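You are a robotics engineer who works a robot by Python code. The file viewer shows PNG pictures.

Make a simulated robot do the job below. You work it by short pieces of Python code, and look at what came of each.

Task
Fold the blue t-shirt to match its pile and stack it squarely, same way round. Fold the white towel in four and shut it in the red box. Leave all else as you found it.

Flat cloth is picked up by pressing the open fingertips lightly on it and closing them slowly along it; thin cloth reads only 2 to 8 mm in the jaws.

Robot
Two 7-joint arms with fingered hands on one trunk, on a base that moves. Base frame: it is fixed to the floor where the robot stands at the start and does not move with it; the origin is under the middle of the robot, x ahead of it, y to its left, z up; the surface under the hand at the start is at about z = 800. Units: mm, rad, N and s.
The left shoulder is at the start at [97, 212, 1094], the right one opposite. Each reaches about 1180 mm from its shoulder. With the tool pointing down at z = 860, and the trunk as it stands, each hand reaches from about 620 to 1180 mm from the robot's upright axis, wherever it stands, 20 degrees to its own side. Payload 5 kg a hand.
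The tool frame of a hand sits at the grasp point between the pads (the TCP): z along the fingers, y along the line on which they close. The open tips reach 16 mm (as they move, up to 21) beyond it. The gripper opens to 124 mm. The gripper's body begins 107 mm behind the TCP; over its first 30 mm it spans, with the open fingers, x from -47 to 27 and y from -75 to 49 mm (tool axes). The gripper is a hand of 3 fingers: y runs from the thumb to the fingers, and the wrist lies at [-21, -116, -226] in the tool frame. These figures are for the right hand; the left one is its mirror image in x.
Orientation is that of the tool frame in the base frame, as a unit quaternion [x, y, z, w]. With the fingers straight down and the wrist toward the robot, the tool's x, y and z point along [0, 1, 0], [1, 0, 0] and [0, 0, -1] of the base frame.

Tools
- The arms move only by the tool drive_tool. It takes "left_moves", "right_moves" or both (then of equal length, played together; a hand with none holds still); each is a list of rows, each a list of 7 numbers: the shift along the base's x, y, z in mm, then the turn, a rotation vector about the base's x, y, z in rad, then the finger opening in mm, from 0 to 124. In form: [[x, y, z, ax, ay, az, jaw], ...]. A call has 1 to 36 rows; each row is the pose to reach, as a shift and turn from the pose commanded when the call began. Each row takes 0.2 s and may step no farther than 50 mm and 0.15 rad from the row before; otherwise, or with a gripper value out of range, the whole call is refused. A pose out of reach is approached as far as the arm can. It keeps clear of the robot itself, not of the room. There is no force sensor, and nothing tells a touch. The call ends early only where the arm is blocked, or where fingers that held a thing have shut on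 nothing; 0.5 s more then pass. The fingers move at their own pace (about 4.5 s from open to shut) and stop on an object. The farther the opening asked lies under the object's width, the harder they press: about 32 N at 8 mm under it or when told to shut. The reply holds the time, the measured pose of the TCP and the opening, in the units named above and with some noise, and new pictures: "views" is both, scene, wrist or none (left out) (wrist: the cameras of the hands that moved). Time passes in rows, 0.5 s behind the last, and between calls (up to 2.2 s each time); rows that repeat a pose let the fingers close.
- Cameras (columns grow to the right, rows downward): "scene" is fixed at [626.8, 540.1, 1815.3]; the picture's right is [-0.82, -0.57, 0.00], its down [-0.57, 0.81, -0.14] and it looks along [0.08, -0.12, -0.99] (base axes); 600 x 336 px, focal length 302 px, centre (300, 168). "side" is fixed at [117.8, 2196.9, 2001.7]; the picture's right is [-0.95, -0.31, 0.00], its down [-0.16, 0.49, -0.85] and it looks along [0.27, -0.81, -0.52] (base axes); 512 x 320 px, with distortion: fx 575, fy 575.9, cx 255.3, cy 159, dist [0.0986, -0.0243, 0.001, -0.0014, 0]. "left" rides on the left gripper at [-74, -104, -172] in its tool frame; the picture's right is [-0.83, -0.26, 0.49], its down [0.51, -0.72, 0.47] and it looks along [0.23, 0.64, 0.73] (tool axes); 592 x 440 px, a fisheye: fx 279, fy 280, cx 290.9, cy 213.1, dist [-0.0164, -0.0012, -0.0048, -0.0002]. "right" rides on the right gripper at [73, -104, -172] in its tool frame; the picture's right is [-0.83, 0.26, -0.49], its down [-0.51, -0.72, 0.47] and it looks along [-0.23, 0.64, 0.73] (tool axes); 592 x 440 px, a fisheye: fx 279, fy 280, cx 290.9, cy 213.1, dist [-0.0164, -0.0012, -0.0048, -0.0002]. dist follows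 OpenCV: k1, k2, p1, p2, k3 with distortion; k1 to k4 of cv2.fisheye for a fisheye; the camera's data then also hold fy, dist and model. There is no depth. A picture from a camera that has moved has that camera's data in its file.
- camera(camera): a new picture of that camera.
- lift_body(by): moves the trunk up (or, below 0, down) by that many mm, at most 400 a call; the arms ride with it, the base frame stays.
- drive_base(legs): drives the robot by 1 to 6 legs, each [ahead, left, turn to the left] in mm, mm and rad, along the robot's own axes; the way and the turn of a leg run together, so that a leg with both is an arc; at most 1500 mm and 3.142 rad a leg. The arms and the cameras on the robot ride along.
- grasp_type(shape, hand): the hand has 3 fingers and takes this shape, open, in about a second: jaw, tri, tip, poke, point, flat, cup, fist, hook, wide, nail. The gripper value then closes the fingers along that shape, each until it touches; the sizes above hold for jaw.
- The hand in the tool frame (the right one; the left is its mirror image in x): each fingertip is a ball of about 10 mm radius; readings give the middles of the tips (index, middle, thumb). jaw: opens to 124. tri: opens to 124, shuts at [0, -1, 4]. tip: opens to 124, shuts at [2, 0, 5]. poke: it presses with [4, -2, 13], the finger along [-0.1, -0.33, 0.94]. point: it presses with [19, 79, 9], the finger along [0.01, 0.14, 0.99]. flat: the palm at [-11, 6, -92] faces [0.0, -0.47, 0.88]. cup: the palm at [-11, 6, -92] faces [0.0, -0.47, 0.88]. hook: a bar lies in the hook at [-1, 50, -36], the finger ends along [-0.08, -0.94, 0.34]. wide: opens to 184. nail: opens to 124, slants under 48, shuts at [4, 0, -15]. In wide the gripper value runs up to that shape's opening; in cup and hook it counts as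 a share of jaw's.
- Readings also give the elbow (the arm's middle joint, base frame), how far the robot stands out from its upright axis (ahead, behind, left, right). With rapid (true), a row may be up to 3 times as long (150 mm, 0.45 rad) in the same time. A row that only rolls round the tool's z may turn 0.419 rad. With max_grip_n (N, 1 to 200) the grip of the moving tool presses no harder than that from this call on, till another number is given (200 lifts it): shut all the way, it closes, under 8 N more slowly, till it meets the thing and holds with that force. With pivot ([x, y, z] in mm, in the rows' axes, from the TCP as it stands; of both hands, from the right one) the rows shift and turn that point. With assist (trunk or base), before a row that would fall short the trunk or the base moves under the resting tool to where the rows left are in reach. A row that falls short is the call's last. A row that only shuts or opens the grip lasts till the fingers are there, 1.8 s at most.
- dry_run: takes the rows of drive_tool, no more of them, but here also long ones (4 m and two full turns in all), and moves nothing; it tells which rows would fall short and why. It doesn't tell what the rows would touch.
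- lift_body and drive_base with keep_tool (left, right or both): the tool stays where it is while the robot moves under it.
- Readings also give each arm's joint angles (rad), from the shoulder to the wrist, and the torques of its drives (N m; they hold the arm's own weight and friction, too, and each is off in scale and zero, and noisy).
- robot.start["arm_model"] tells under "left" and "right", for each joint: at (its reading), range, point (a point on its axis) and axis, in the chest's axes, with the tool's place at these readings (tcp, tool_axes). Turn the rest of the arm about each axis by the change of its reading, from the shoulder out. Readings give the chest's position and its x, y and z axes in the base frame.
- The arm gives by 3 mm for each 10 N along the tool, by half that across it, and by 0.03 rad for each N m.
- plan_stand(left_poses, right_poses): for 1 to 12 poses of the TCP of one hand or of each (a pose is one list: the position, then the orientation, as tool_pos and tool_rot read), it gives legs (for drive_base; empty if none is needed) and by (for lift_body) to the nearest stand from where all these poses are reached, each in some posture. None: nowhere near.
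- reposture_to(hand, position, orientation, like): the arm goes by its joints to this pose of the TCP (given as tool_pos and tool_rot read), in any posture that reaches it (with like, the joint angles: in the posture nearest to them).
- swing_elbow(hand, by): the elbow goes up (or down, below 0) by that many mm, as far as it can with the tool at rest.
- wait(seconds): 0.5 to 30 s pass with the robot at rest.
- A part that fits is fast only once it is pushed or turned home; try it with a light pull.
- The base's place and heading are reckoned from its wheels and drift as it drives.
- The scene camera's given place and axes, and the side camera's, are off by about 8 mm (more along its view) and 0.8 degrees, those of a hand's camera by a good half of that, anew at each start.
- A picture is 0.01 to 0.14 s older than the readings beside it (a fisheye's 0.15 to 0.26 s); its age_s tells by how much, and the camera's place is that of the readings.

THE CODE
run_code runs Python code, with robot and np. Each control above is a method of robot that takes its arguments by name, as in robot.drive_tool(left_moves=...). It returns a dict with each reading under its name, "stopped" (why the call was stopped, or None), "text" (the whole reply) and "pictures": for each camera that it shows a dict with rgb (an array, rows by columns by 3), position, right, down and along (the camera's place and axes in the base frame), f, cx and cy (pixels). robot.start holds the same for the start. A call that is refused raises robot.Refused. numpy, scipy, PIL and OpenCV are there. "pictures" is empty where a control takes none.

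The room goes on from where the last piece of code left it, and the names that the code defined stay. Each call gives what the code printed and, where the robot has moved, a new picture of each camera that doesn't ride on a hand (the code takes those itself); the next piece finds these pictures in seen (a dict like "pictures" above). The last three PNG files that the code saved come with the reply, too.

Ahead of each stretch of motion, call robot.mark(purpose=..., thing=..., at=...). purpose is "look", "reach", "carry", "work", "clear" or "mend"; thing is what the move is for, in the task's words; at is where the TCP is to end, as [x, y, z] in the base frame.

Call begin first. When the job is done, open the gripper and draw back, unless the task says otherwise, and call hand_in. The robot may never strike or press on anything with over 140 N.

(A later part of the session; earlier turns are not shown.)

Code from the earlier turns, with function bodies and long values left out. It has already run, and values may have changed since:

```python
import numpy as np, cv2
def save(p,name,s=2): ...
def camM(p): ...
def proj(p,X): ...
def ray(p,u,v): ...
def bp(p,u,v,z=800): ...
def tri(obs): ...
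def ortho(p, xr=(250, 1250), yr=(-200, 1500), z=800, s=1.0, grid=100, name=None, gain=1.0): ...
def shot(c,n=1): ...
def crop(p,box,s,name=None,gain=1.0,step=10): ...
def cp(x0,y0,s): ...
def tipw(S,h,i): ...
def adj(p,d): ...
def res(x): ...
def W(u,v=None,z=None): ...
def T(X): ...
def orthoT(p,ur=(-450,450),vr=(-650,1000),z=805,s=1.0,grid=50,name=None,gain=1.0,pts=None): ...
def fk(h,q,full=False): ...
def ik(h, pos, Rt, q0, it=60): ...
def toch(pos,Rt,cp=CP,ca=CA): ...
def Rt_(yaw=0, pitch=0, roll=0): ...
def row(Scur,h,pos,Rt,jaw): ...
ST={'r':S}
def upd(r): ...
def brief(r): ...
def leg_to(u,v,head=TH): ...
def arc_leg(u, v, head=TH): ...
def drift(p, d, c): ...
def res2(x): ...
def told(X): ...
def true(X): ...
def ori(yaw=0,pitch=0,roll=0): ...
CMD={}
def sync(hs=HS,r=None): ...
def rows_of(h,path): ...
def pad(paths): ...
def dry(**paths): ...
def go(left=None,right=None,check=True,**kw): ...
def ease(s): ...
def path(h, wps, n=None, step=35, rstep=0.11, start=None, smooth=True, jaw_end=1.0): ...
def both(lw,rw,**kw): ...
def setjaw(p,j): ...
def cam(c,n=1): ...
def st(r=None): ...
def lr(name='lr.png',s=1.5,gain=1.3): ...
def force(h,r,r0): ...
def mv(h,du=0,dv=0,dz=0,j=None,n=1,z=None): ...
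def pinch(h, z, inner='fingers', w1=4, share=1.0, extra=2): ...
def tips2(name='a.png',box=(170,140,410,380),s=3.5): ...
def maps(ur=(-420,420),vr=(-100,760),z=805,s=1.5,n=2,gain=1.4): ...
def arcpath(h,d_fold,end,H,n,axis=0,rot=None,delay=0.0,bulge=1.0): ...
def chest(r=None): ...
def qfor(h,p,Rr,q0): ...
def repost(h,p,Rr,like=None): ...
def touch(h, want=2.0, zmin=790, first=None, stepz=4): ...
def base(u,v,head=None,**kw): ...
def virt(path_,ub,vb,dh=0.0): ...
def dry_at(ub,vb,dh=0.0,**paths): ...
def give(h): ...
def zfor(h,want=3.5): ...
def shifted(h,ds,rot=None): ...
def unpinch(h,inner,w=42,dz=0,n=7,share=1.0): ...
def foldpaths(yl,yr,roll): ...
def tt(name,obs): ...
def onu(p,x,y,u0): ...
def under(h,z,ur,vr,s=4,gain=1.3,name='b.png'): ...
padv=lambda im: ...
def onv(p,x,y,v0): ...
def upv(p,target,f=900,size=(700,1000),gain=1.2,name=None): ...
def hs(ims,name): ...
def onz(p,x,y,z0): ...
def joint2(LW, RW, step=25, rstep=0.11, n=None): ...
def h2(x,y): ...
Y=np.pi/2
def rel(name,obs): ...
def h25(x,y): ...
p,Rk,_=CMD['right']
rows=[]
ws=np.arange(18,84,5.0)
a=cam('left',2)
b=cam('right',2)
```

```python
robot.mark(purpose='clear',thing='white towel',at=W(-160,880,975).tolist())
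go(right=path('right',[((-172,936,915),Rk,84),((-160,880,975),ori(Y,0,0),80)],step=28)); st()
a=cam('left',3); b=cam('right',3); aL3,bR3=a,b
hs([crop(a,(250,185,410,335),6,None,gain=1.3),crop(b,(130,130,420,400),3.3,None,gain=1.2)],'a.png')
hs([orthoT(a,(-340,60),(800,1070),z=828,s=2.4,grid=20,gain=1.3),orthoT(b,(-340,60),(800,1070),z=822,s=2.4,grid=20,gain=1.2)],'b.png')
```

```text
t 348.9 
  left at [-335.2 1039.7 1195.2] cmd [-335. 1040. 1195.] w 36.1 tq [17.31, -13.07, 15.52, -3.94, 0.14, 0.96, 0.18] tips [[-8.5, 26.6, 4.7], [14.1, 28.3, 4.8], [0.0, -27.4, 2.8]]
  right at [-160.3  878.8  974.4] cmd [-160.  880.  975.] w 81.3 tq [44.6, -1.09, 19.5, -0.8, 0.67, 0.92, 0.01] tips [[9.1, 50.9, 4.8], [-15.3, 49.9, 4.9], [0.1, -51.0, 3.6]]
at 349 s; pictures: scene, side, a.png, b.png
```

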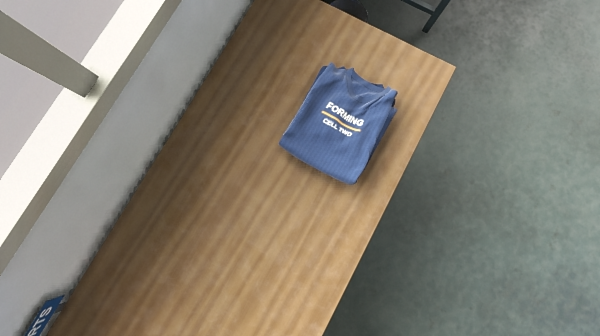

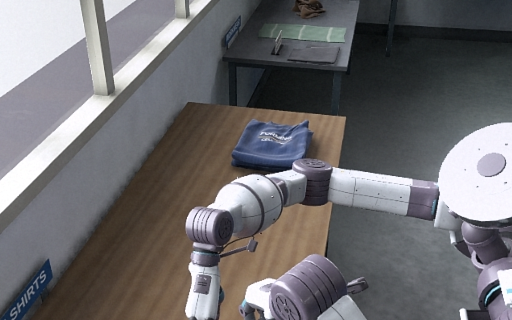

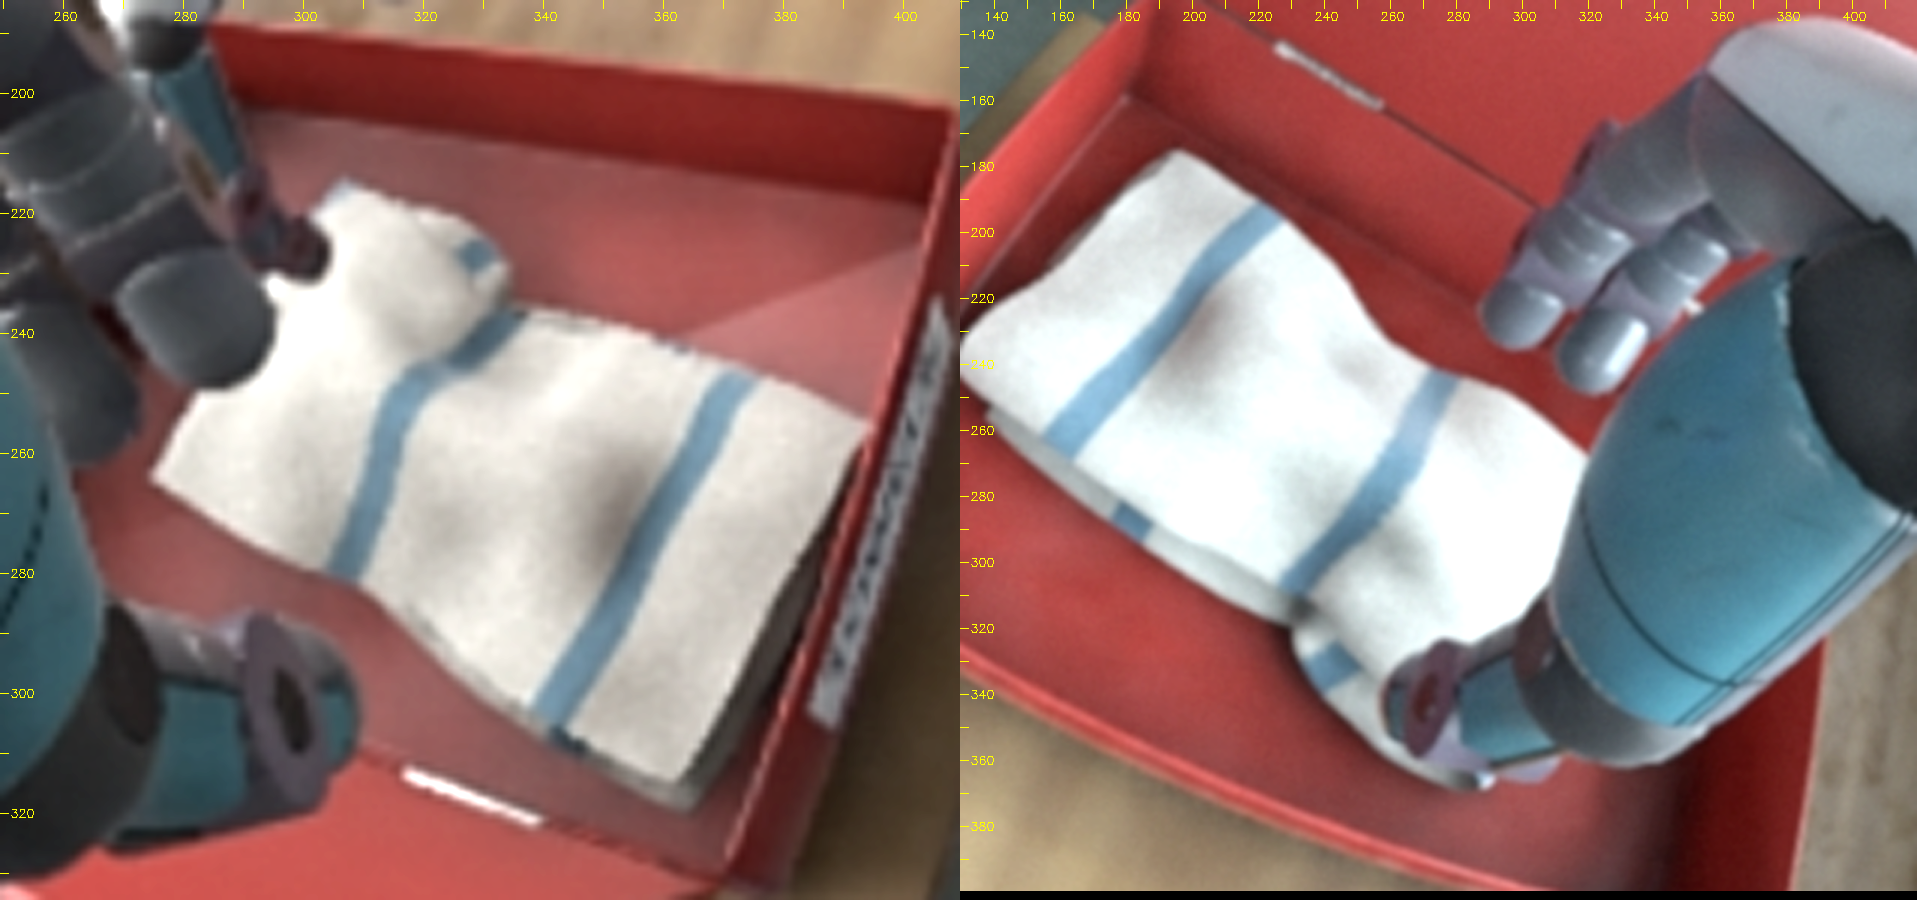

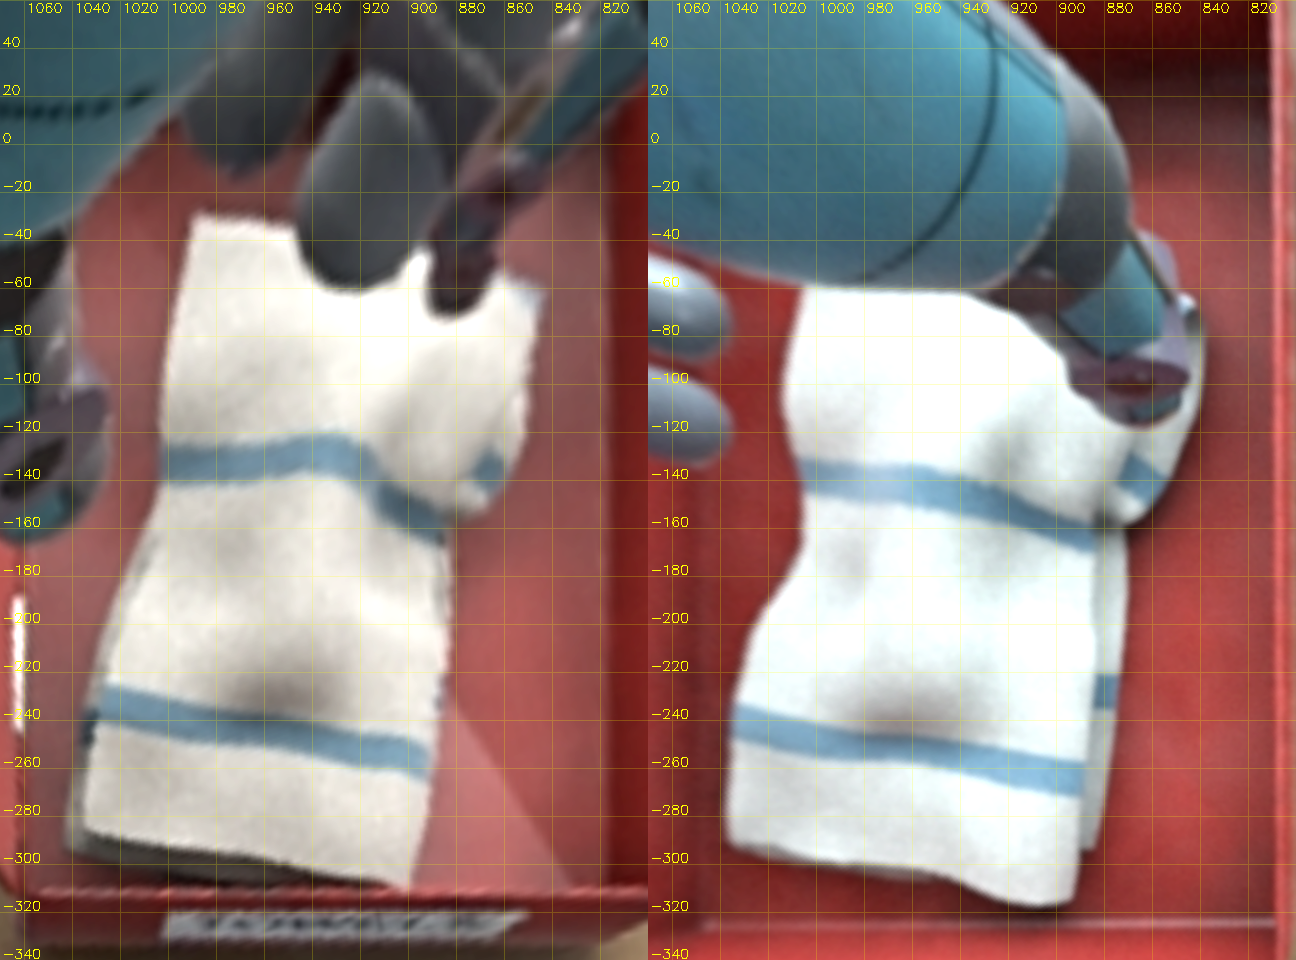

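```python
def stripe_pts(p,box):
    x0,y0,x1,y1=box; im=p['rgb'][y0:y1,x0:x1].astype(float)
    m=(im[...,2]-im[...,0]>22)&(im[...,2]>110)
    n,lab,stt,cen=cv2.connectedComponentsWithStats(m.astype(np.uint8))
    return [np.argwhere(lab==i)[:,::-1]+[x0,y0] for i in range(1,n) if stt[i,4]>120]
tt('mid stripe left end',[(aL3,307,281),(bR3,277,243)])
tt('mid stripe right end',[(aL3,335,237),(bR3,230,308)])
tt('end stripe left',[(aL3,340.5,304),(bR3,224,193)])
tt('end stripe right',[(aL3,372.5,247.5),(bR3,159,266)])
tt('corner left',[(aL3,363,314),(bR3,196,175)])
tt('fold corner right',[(aL3,307.5,215),(bR3,290,367)])
# height along the middle stripe by matching
ptsL=[(308,275),(311,268),(313,260),(315,252),(319,247),(326,243),(331,239.5)]
ptsR=np.array([(276,246),(271,258),(265,268),(259,277),(251,286),(243,294),(235,302),(230,308)],float)
dense=np.concatenate([np.linspace(ptsR[i],ptsR[i+1],12) for i in range(len(ptsR)-1)])
for q in ptsL:
    res=[tri([(aL3,*q),(bR3,*d)]) for d in dense]; k=int(np.argmin([abs(e[0]) for _,e in res])); print(q,T(res[k][0]).round(0),round(res[k][1][0],1))
```

```text
mid stripe left end [-138. 1002.  829.] [1.8 1.8]
mid stripe right end [-163.  886.  826.] [2.6 2.6]
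end stripe left [-238. 1027.  835.] [2.7 2.7]
end stripe right [-260.  890.  826.] [4.5 4.5]
corner left [-288. 1032.  829.] [1.5 1.5]
fold corner right [-66. 845. 827.] [1.1 1.1]
(308, 275) [-140.  990.  839.] 1.9
(311, 268) [-146.  975.  851.] 0.0
(313, 260) [-149.  959.  860.] 0.1
(315, 252) [-153.  943.  872.] 0.1
(319, 247) [-155.  929.  867.] 0.1
(326, 243) [-158.  912.  849.] 0.0
(331, 239.5) [-162.  899.  841.] 0.2
at 349 s; pictures: none, as the robot has not moved
```

```python
st()
```

```text
t 348.9 
  left at [-335.2 1039.7 1195.2] cmd [-335. 1040. 1195.] w 36.1 tq [17.31, -13.07, 15.52, -3.94, 0.14, 0.96, 0.18] tips [[-8.5, 26.6, 4.7], [14.1, 28.3, 4.8], [0.0, -27.4, 2.8]]
  right at [-160.3  878.8  974.4] cmd [-160.  880.  975.] w 81.3 tq [44.6, -1.09, 19.5, -0.8, 0.67, 0.92, 0.01] tips [[9.1, 50.9, 4.8], [-15.3, 49.9, 4.9], [0.1, -51.0, 3.6]]
at 349 s; pictures: none, as the robot has not moved
```

```python
a=cam('left',2); b=cam('right',2)
hs([crop(a,(0,0,592,440),1.6,gain=1.1,step=20),crop(b,(0,0,592,440),1.6,gain=1.1,step=20)],'lr.png')
orthoT(a,(-380,100),(760,1130),z=835,s=2,name='a.png',gain=1.0)
orthoT(b,(-380,100),(760,1130),z=835,s=2,name='b.png',gain=1.0)
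print(T(a['position']),T(b['position']))
```

```text
[-463.99570272 1064.23403762 1365.58903412] [-232.93379608  777.93924895 1146.09054554]
at 349 s; pictures: lr.png, a.png, b.png
```

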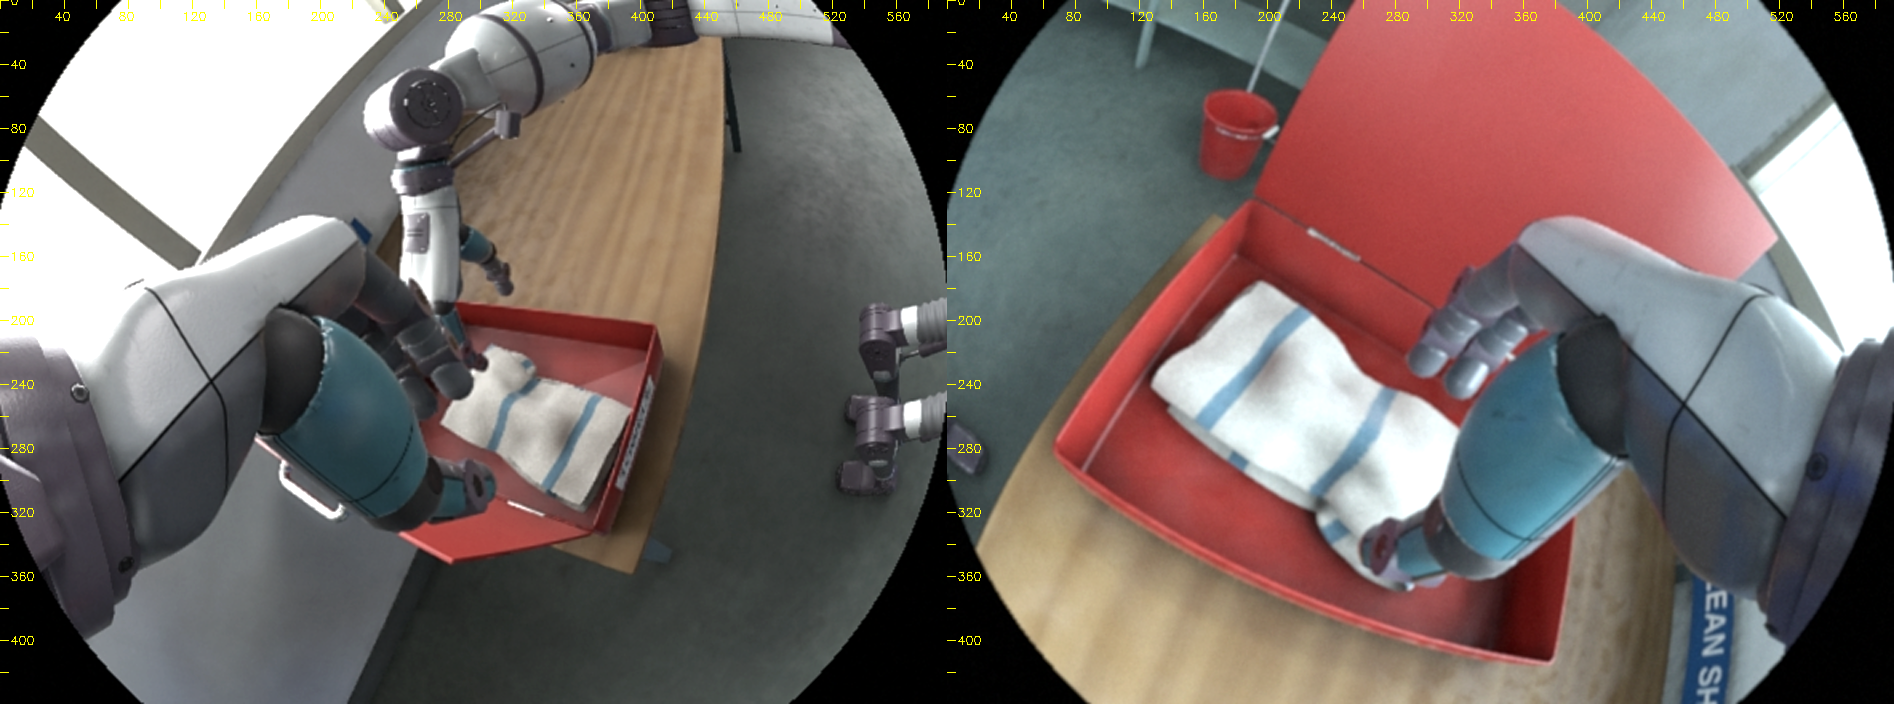

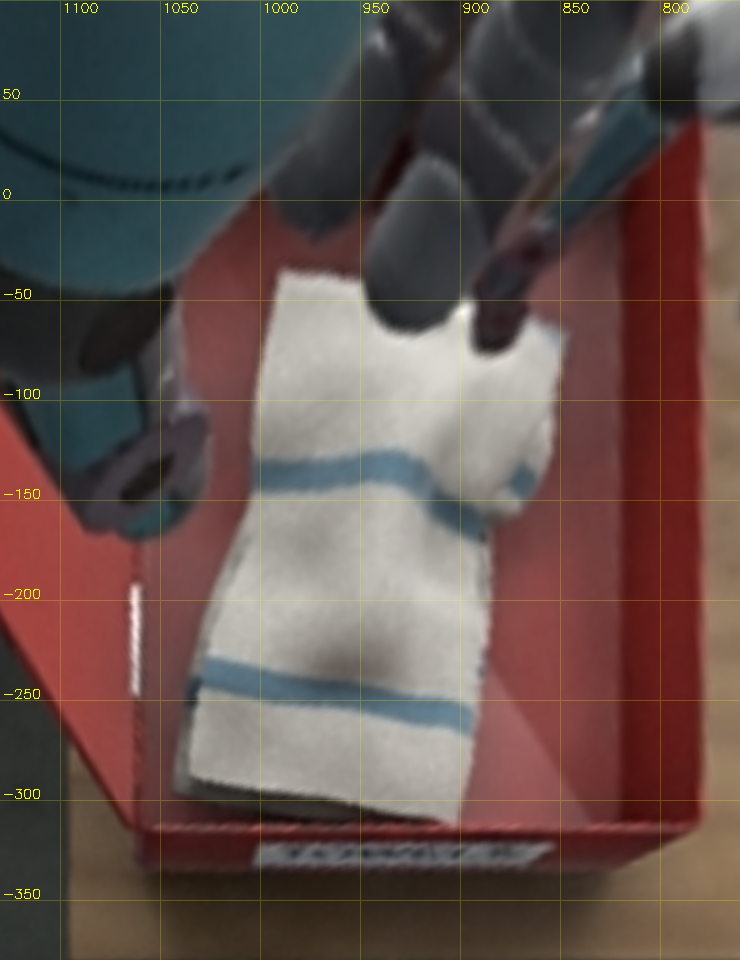

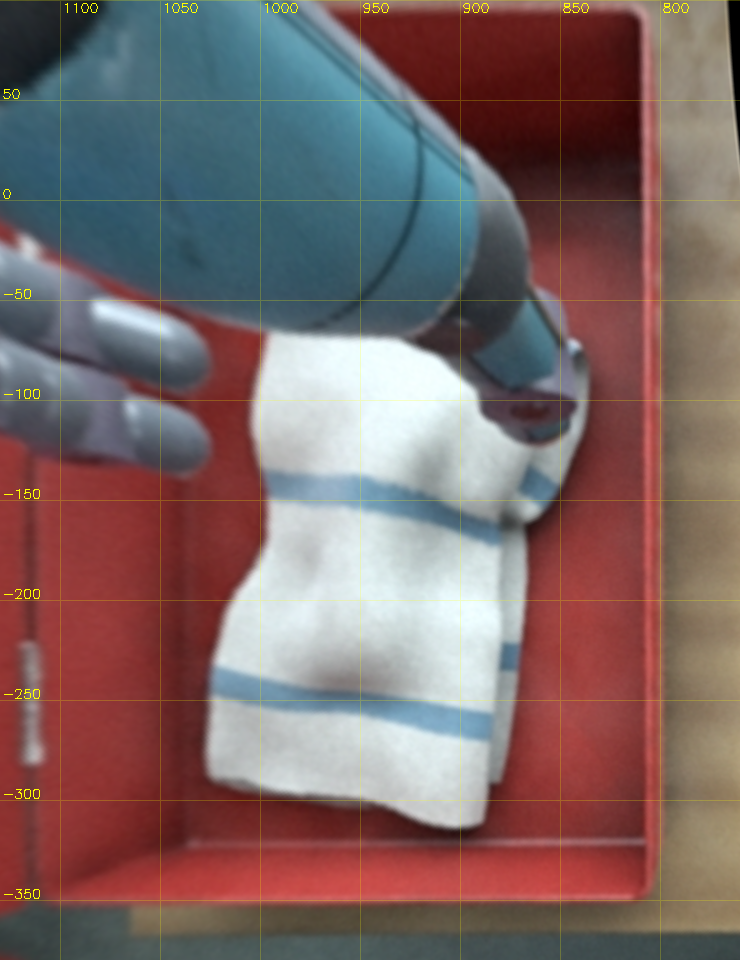

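```python
a=cam('left',4); b=cam('right',4)
hs([crop(a,(265,200,415,335),6,gain=1.15),crop(b,(115,165,335,385),4,gain=0.95)],'lr.png')
```

```text
at 349 s; pictures: lr.png
```

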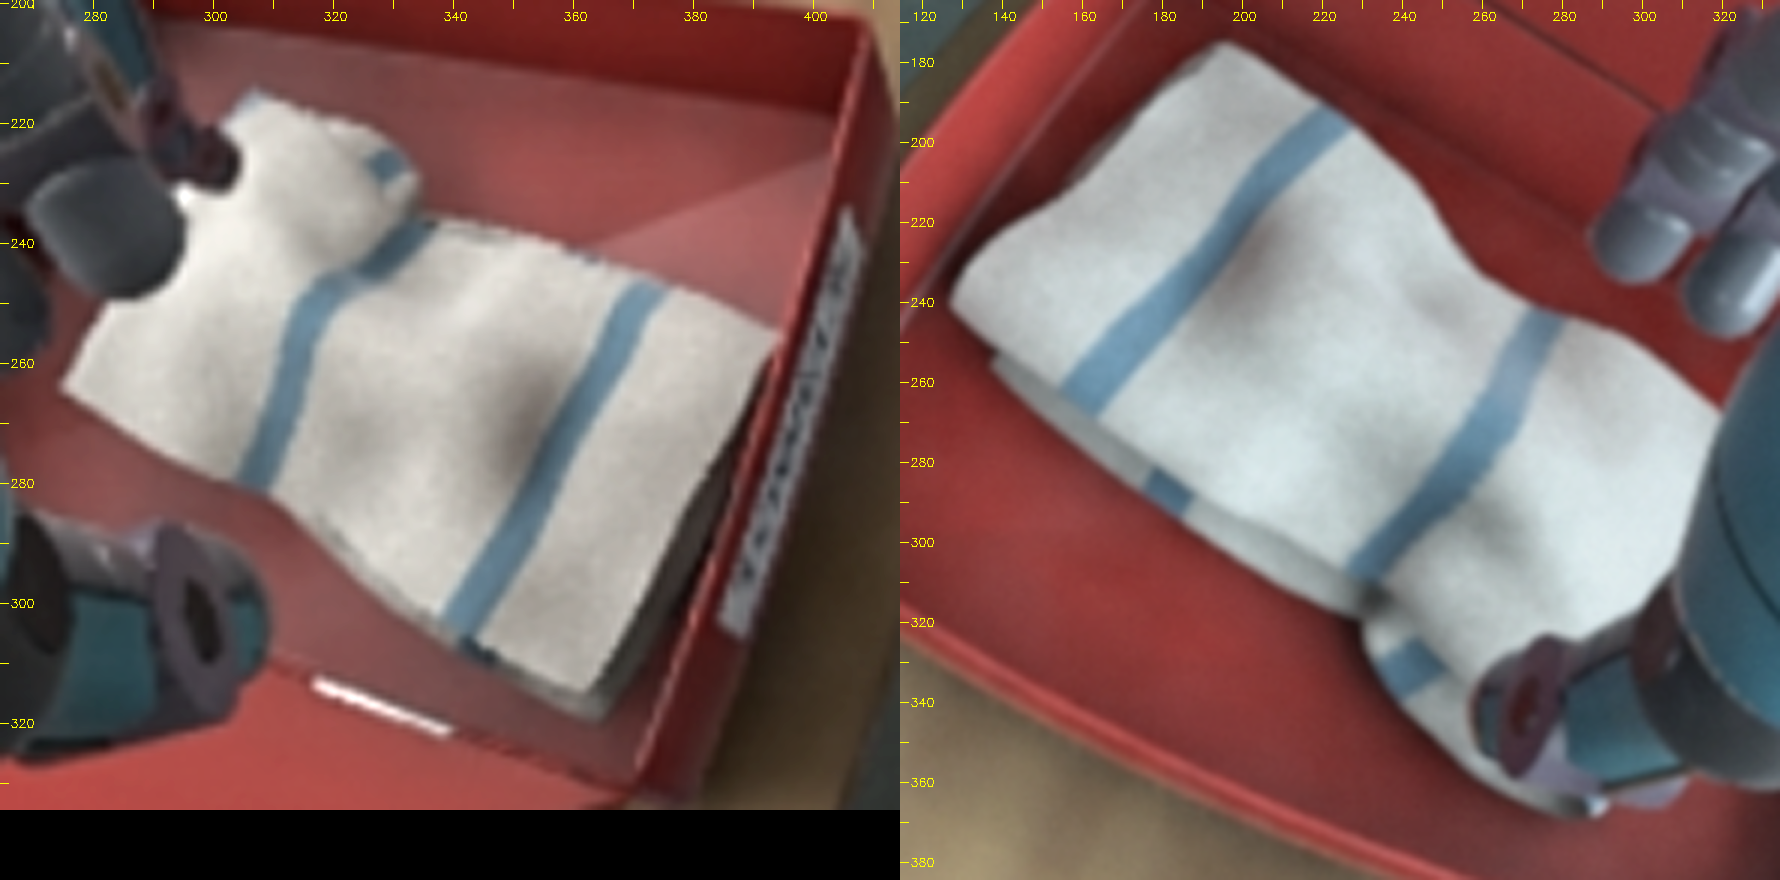

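```python
robot.mark(purpose='work',thing='white towel',at=W(-172,943,831).tolist())
o=ori(Y-0.12,0,0)
p=path('right',[((-172,943,925),o,40),((-172,943,838),o,34)],step=22)
go(right=p); st()
touch('right',want=2.5,zmin=822,stepz=4)
a=cam('left',2); b=cam('right',2)
hs([crop(a,(265,200,415,335),6,gain=1.15),crop(b,(100,130,400,400),3,gain=0.95)],'lr.png')
```

```text
t 351.4 
  left at [-335.1 1039.8 1195.2] cmd [-335. 1040. 1195.] w 36.1 tq [17.48, -12.55, 16.08, -4.88, 0.34, 1.12, 0.31] tips [[-8.5, 26.6, 4.7], [14.1, 28.3, 4.8], [0.0, -27.4, 2.8]]
  right at [-171.7  942.1  838.2] cmd [-172.  943.  838.] w 32.3 tq [43.0, -2.03, 18.98, 1.29, 0.32, 0.93, 0.07] tips [[9.1, 25.0, 4.6], [-15.2, 25.8, 4.8], [0.5, -27.4, 3.8]]
right give 2.1 tips [[-177.9, 968.7, 829.5], [-153.5, 967.1, 829.3], [-175.7, 914.6, 830.4]]
at 353 s; pictures: scene, side, lr.png
```

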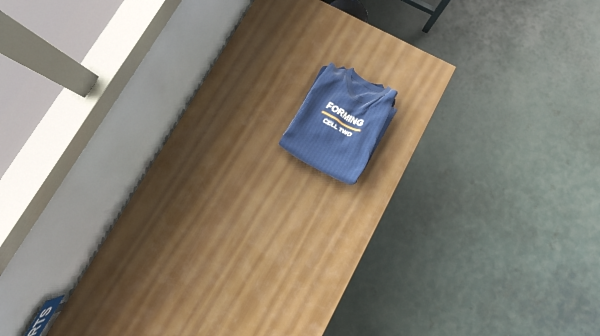

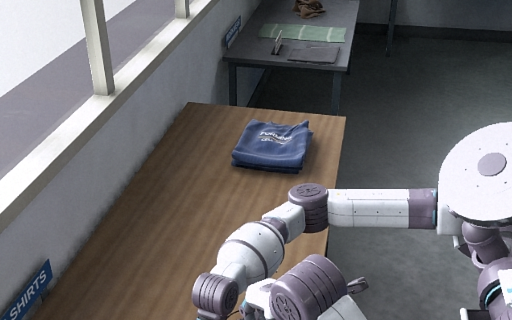

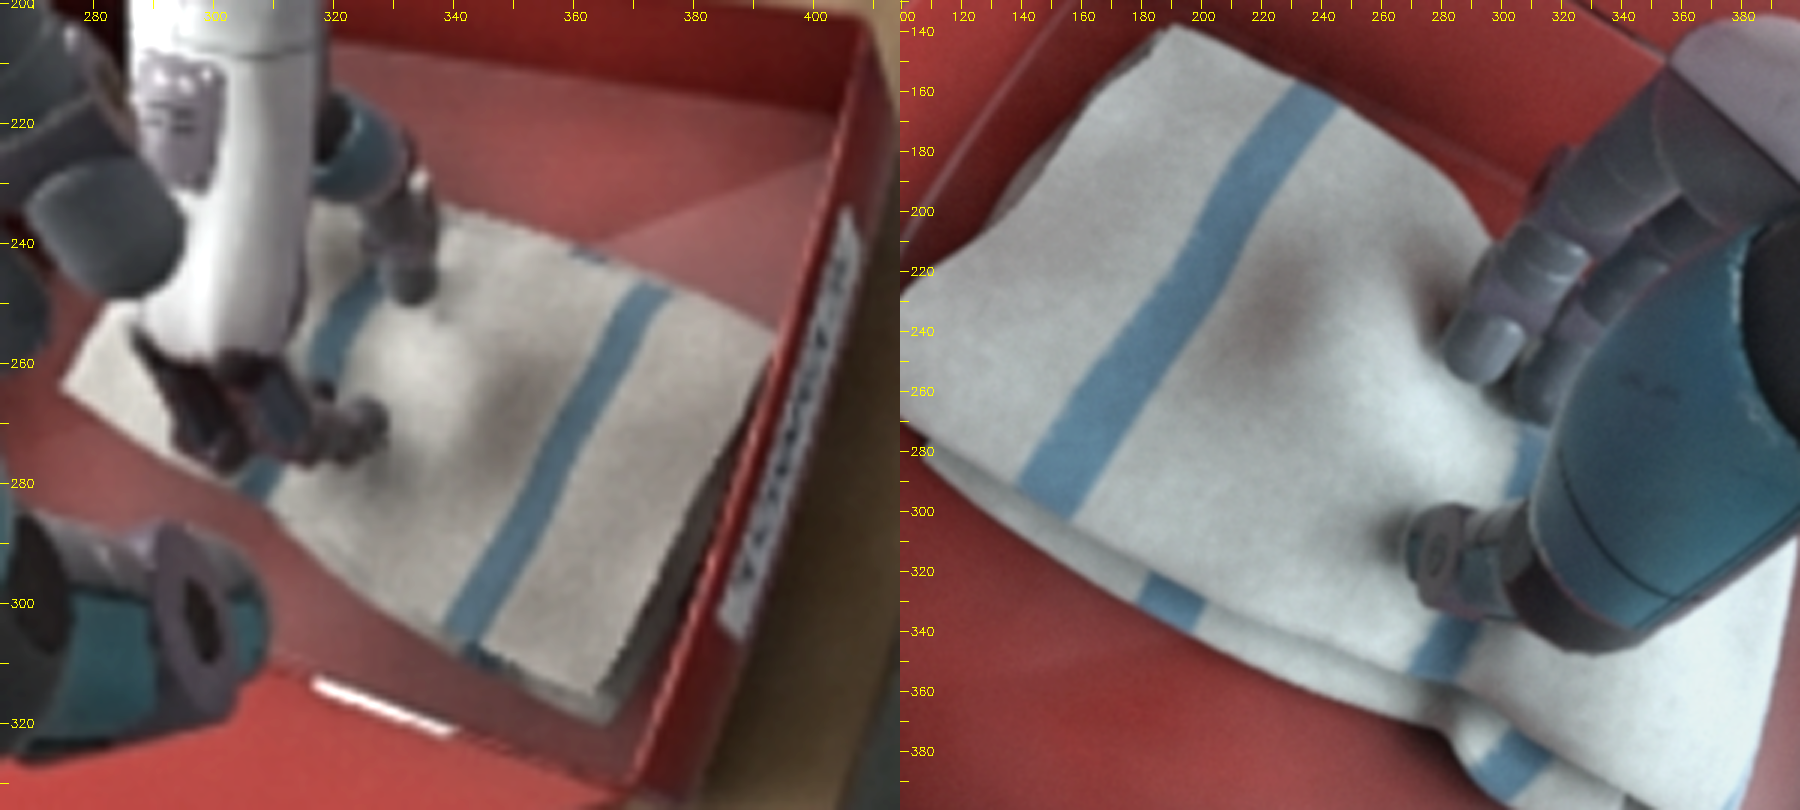

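```python
print(CMD['right'][0])
go(right=mv('right',j=76,n=8,dz=-1),check=False); st(); print(give('right'))
a=cam('left',2); b=cam('right',2)
hs([crop(a,(265,200,415,335),6,gain=1.15),crop(b,(100,130,400,420),3,gain=0.95)],'lr.png')
```

```text
[-172.   943.   832.3]
t 355.1 
  left at [-335.3 1039.7 1195.2] cmd [-335. 1040. 1195.] w 36.1 tq [18.01, -12.47, 15.47, -4.41, 0.33, 0.87, 0.3] tips [[-8.5, 26.6, 4.7], [14.1, 28.3, 4.8], [0.0, -27.4, 2.8]]
  right at [-171.3  941.8  832.4] cmd [-172.   943.   831.3] w 82.8 tq [41.06, -2.38, 18.18, 0.63, 0.28, 0.62, 0.04] tips [[7.7, 51.6, 4.2], [-14.5, 52.3, 4.1], [0.2, -49.2, 3.2]]
1.1000000000000227
at 355 s; pictures: scene, side, lr.png
```

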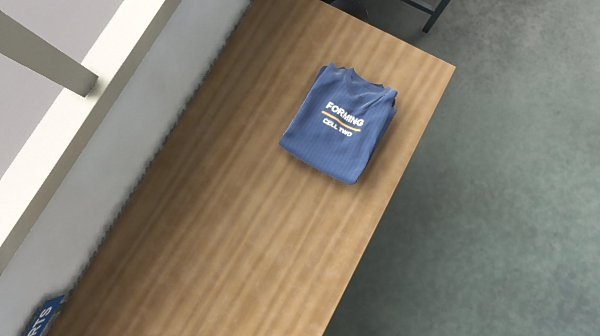

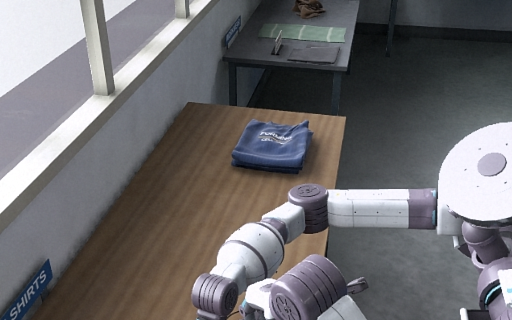

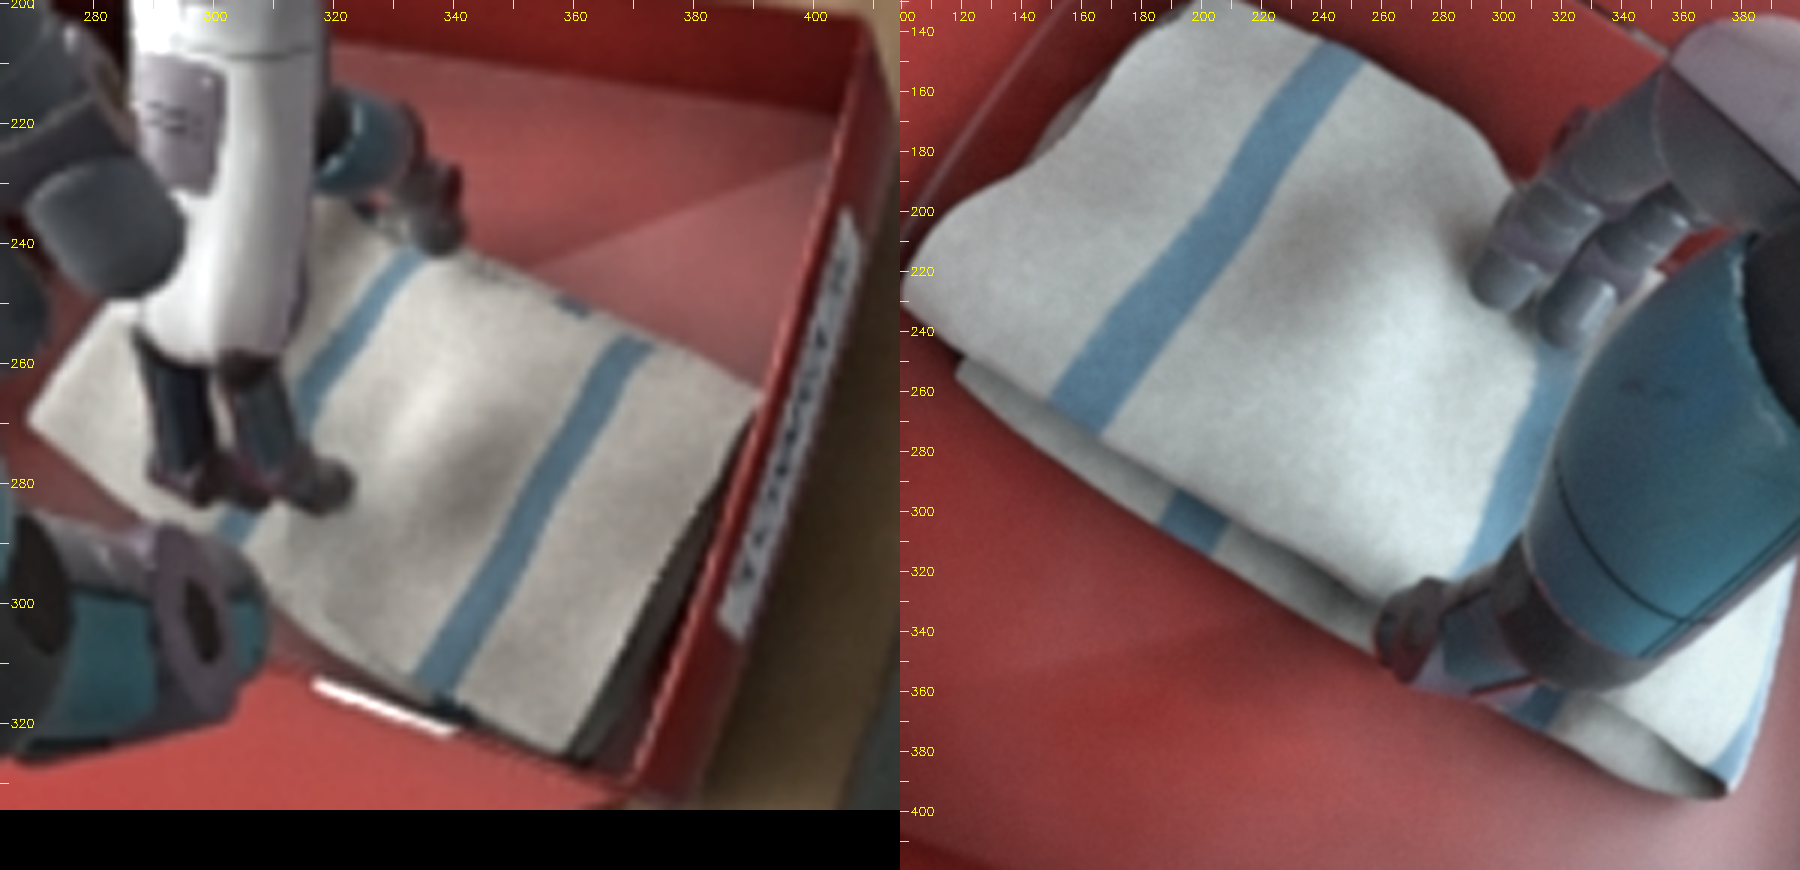

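```python
r=ST['r']; pts=[T(true(tipw(r,'right',i))) for i in range(3)]
i1=orthoT(a,(-380,100),(760,1130),z=828,s=2,gain=1.1,pts=pts)
i2=orthoT(b,(-380,100),(760,1130),z=828,s=2,gain=1.0,pts=pts)
hs([i1,i2],'a.png')
hs([crop(b,(0,0,592,440),2,gain=1.1,step=20)],'b.png')
```

```text
at 355 s; pictures: a.png, b.png
```

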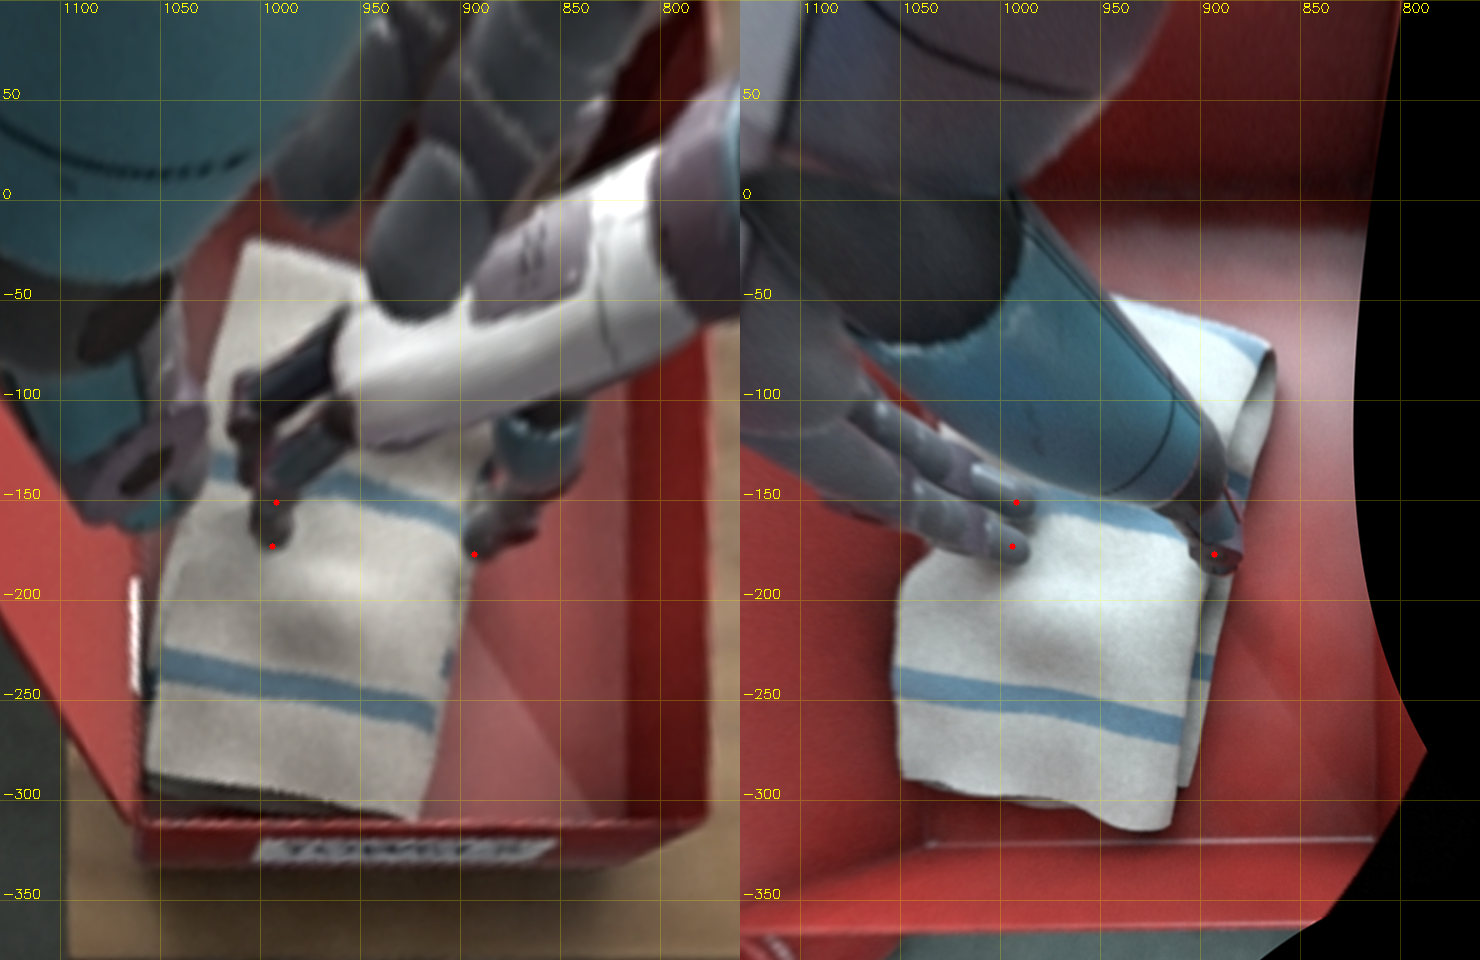

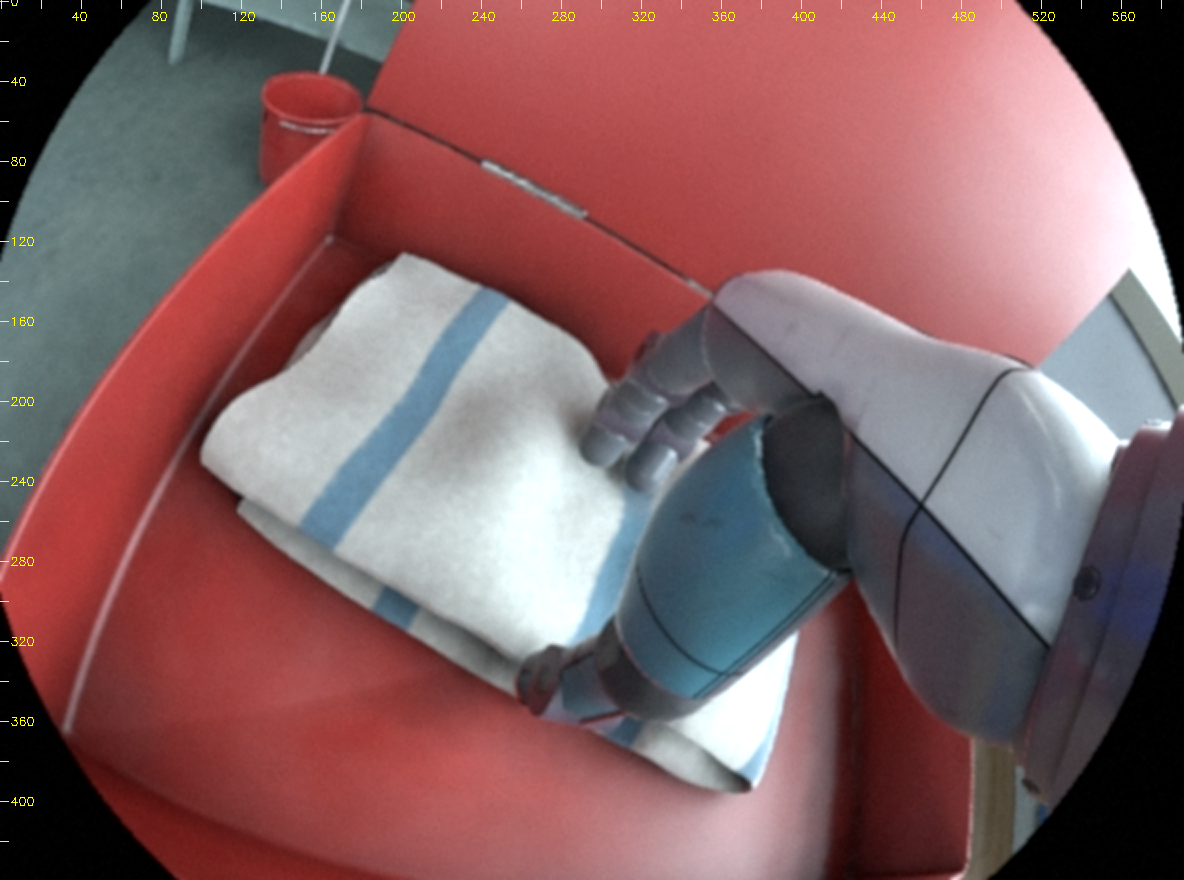

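```python
robot.mark(purpose='work',thing='white towel',at=W(-158,915,830).tolist())
o=ori(Y,0,0)
p=path('right',[((-160,916,830),o,76)],n=7)
go(right=p); st(); print(give('right'))
a=cam('left',2); b=cam('right',2)
r=ST['r']; pts=[T(true(tipw(r,'right',i))) for i in range(3)]
i1=orthoT(a,(-380,100),(760,1130),z=828,s=2,gain=1.1,pts=pts)
i2=orthoT(b,(-380,100),(760,1130),z=828,s=2,gain=1.0,pts=pts)
hs([i1,i2],'a.png')
hs([crop(b,(0,0,592,440),2,gain=1.1,step=20)],'b.png')
```

```text
t 357.0 
  left at [-335.3 1039.9 1195.2] cmd [-335. 1040. 1195.] w 36.1 tq [18.4, -12.08, 15.85, -4.5, 0.34, 1.03, 0.15] tips [[-8.5, 26.6, 4.7], [14.1, 28.3, 4.8], [0.0, -27.4, 2.8]]
  right at [-160.1  916.   831.7] cmd [-160.  916.  830.] w 76.0 tq [41.19, -1.26, 17.1, 0.52, 0.21, 0.06, -0.06] tips [[8.6, 48.7, 4.4], [-15.4, 48.3, 5.6], [-0.2, -47.9, 5.0]]
1.7000000000000455
at 357 s; pictures: scene, side, a.png, b.png
```

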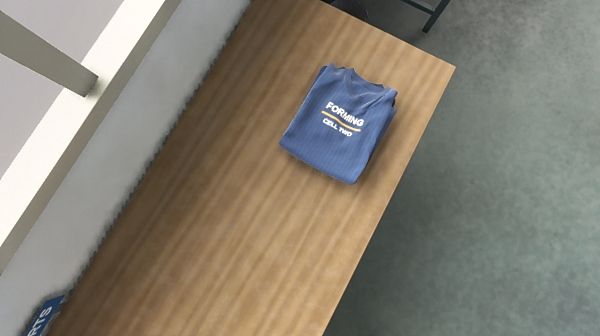

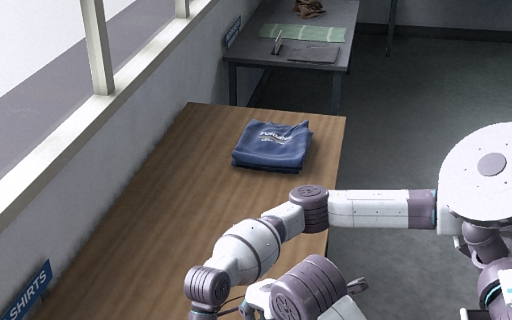

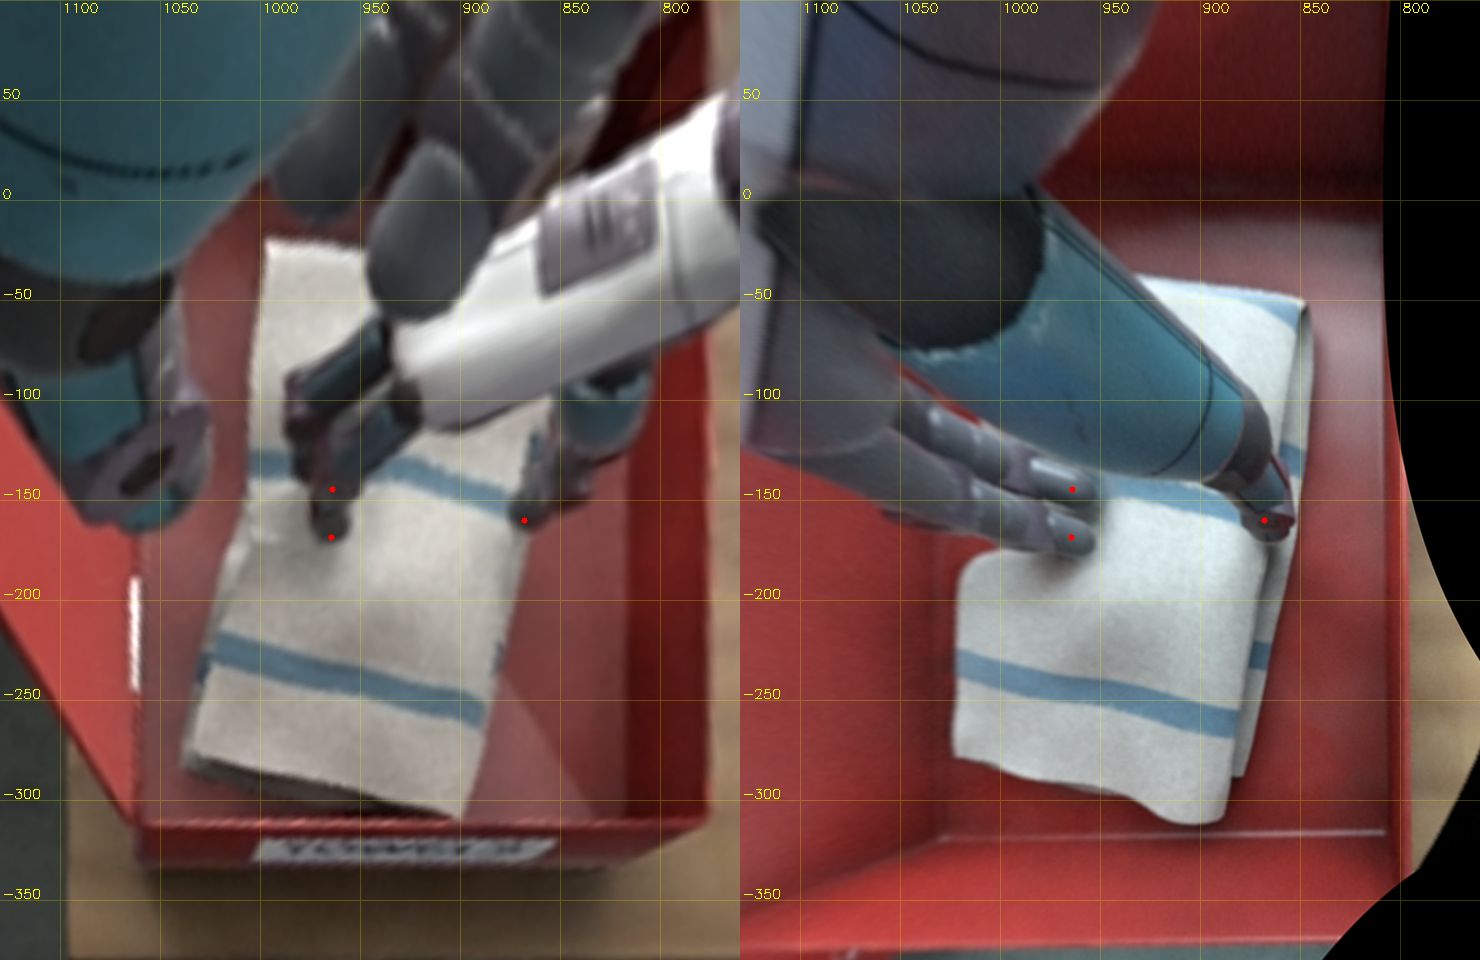

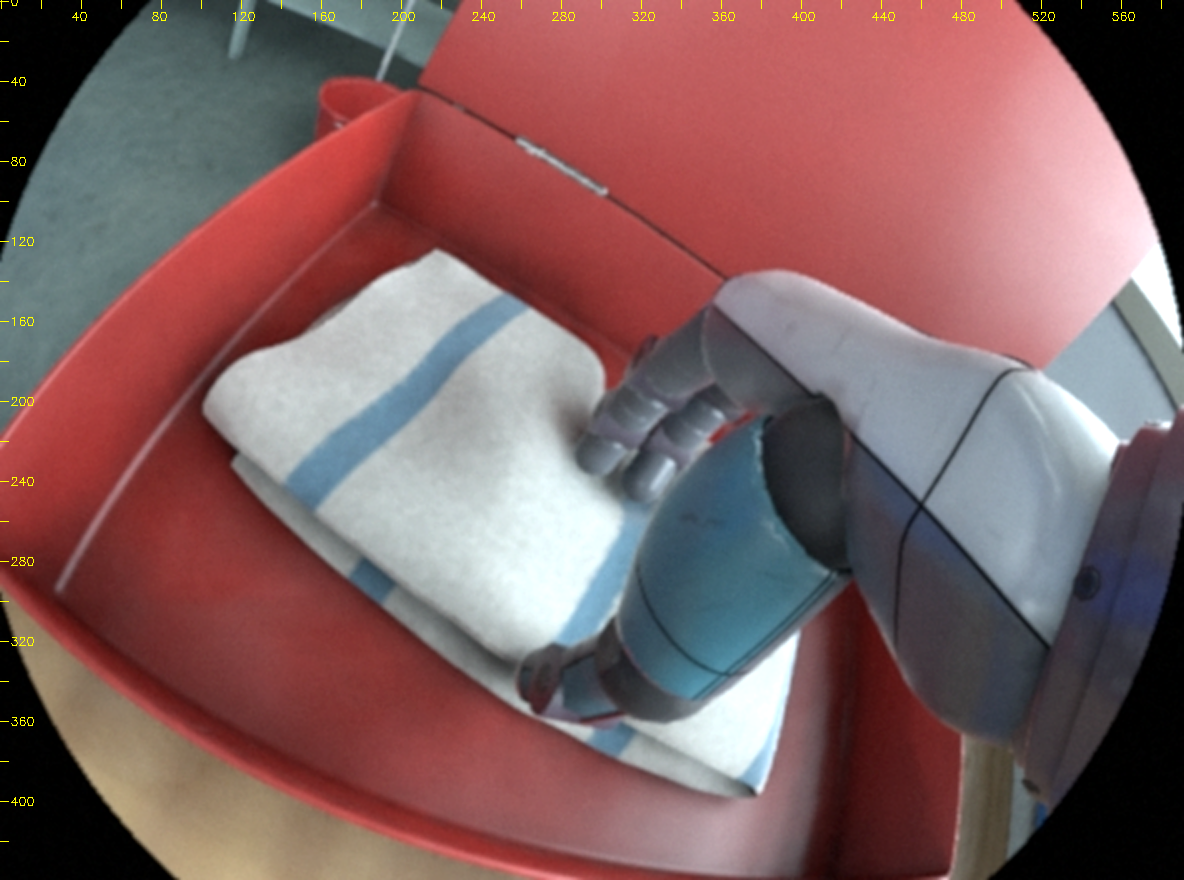

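```python
robot.mark(purpose='clear',thing='white towel',at=W(-160,880,975).tolist())
o=ori(Y,0,0)
p=path('right',[((-160,916,900),o,76),((-160,880,975),o,76)],step=25)
go(right=p); st()
a=cam('left',4); b=cam('right',4)
i1=orthoT(a,(-380,100),(760,1130),z=830,s=2,gain=1.1)
i2=orthoT(b,(-380,100),(760,1130),z=830,s=2,gain=1.0)
hs([i1,i2],'a.png')
hs([crop(a,(265,200,415,335),6,gain=1.15),crop(b,(115,165,335,385),4,gain=0.95)],'lr.png')
```

```text
t 359.0 
  left at [-335. 1040. 1195.] cmd [-335. 1040. 1195.] w 36.1 tq [18.79, -12.37, 15.19, -4.09, 0.14, 0.83, 0.29] tips [[-8.5, 26.6, 4.7], [14.1, 28.3, 4.8], [0.0, -27.4, 2.8]]
  right at [-160.   878.6  974.3] cmd [-160.  880.  975.] w 76.0 tq [44.75, -0.54, 19.72, -0.69, 0.68, 0.89, -0.01] tips [[8.6, 48.7, 4.4], [-15.4, 48.3, 5.6], [-0.2, -47.9, 5.0]]
at 359 s; pictures: scene, side, a.png, lr.png
```

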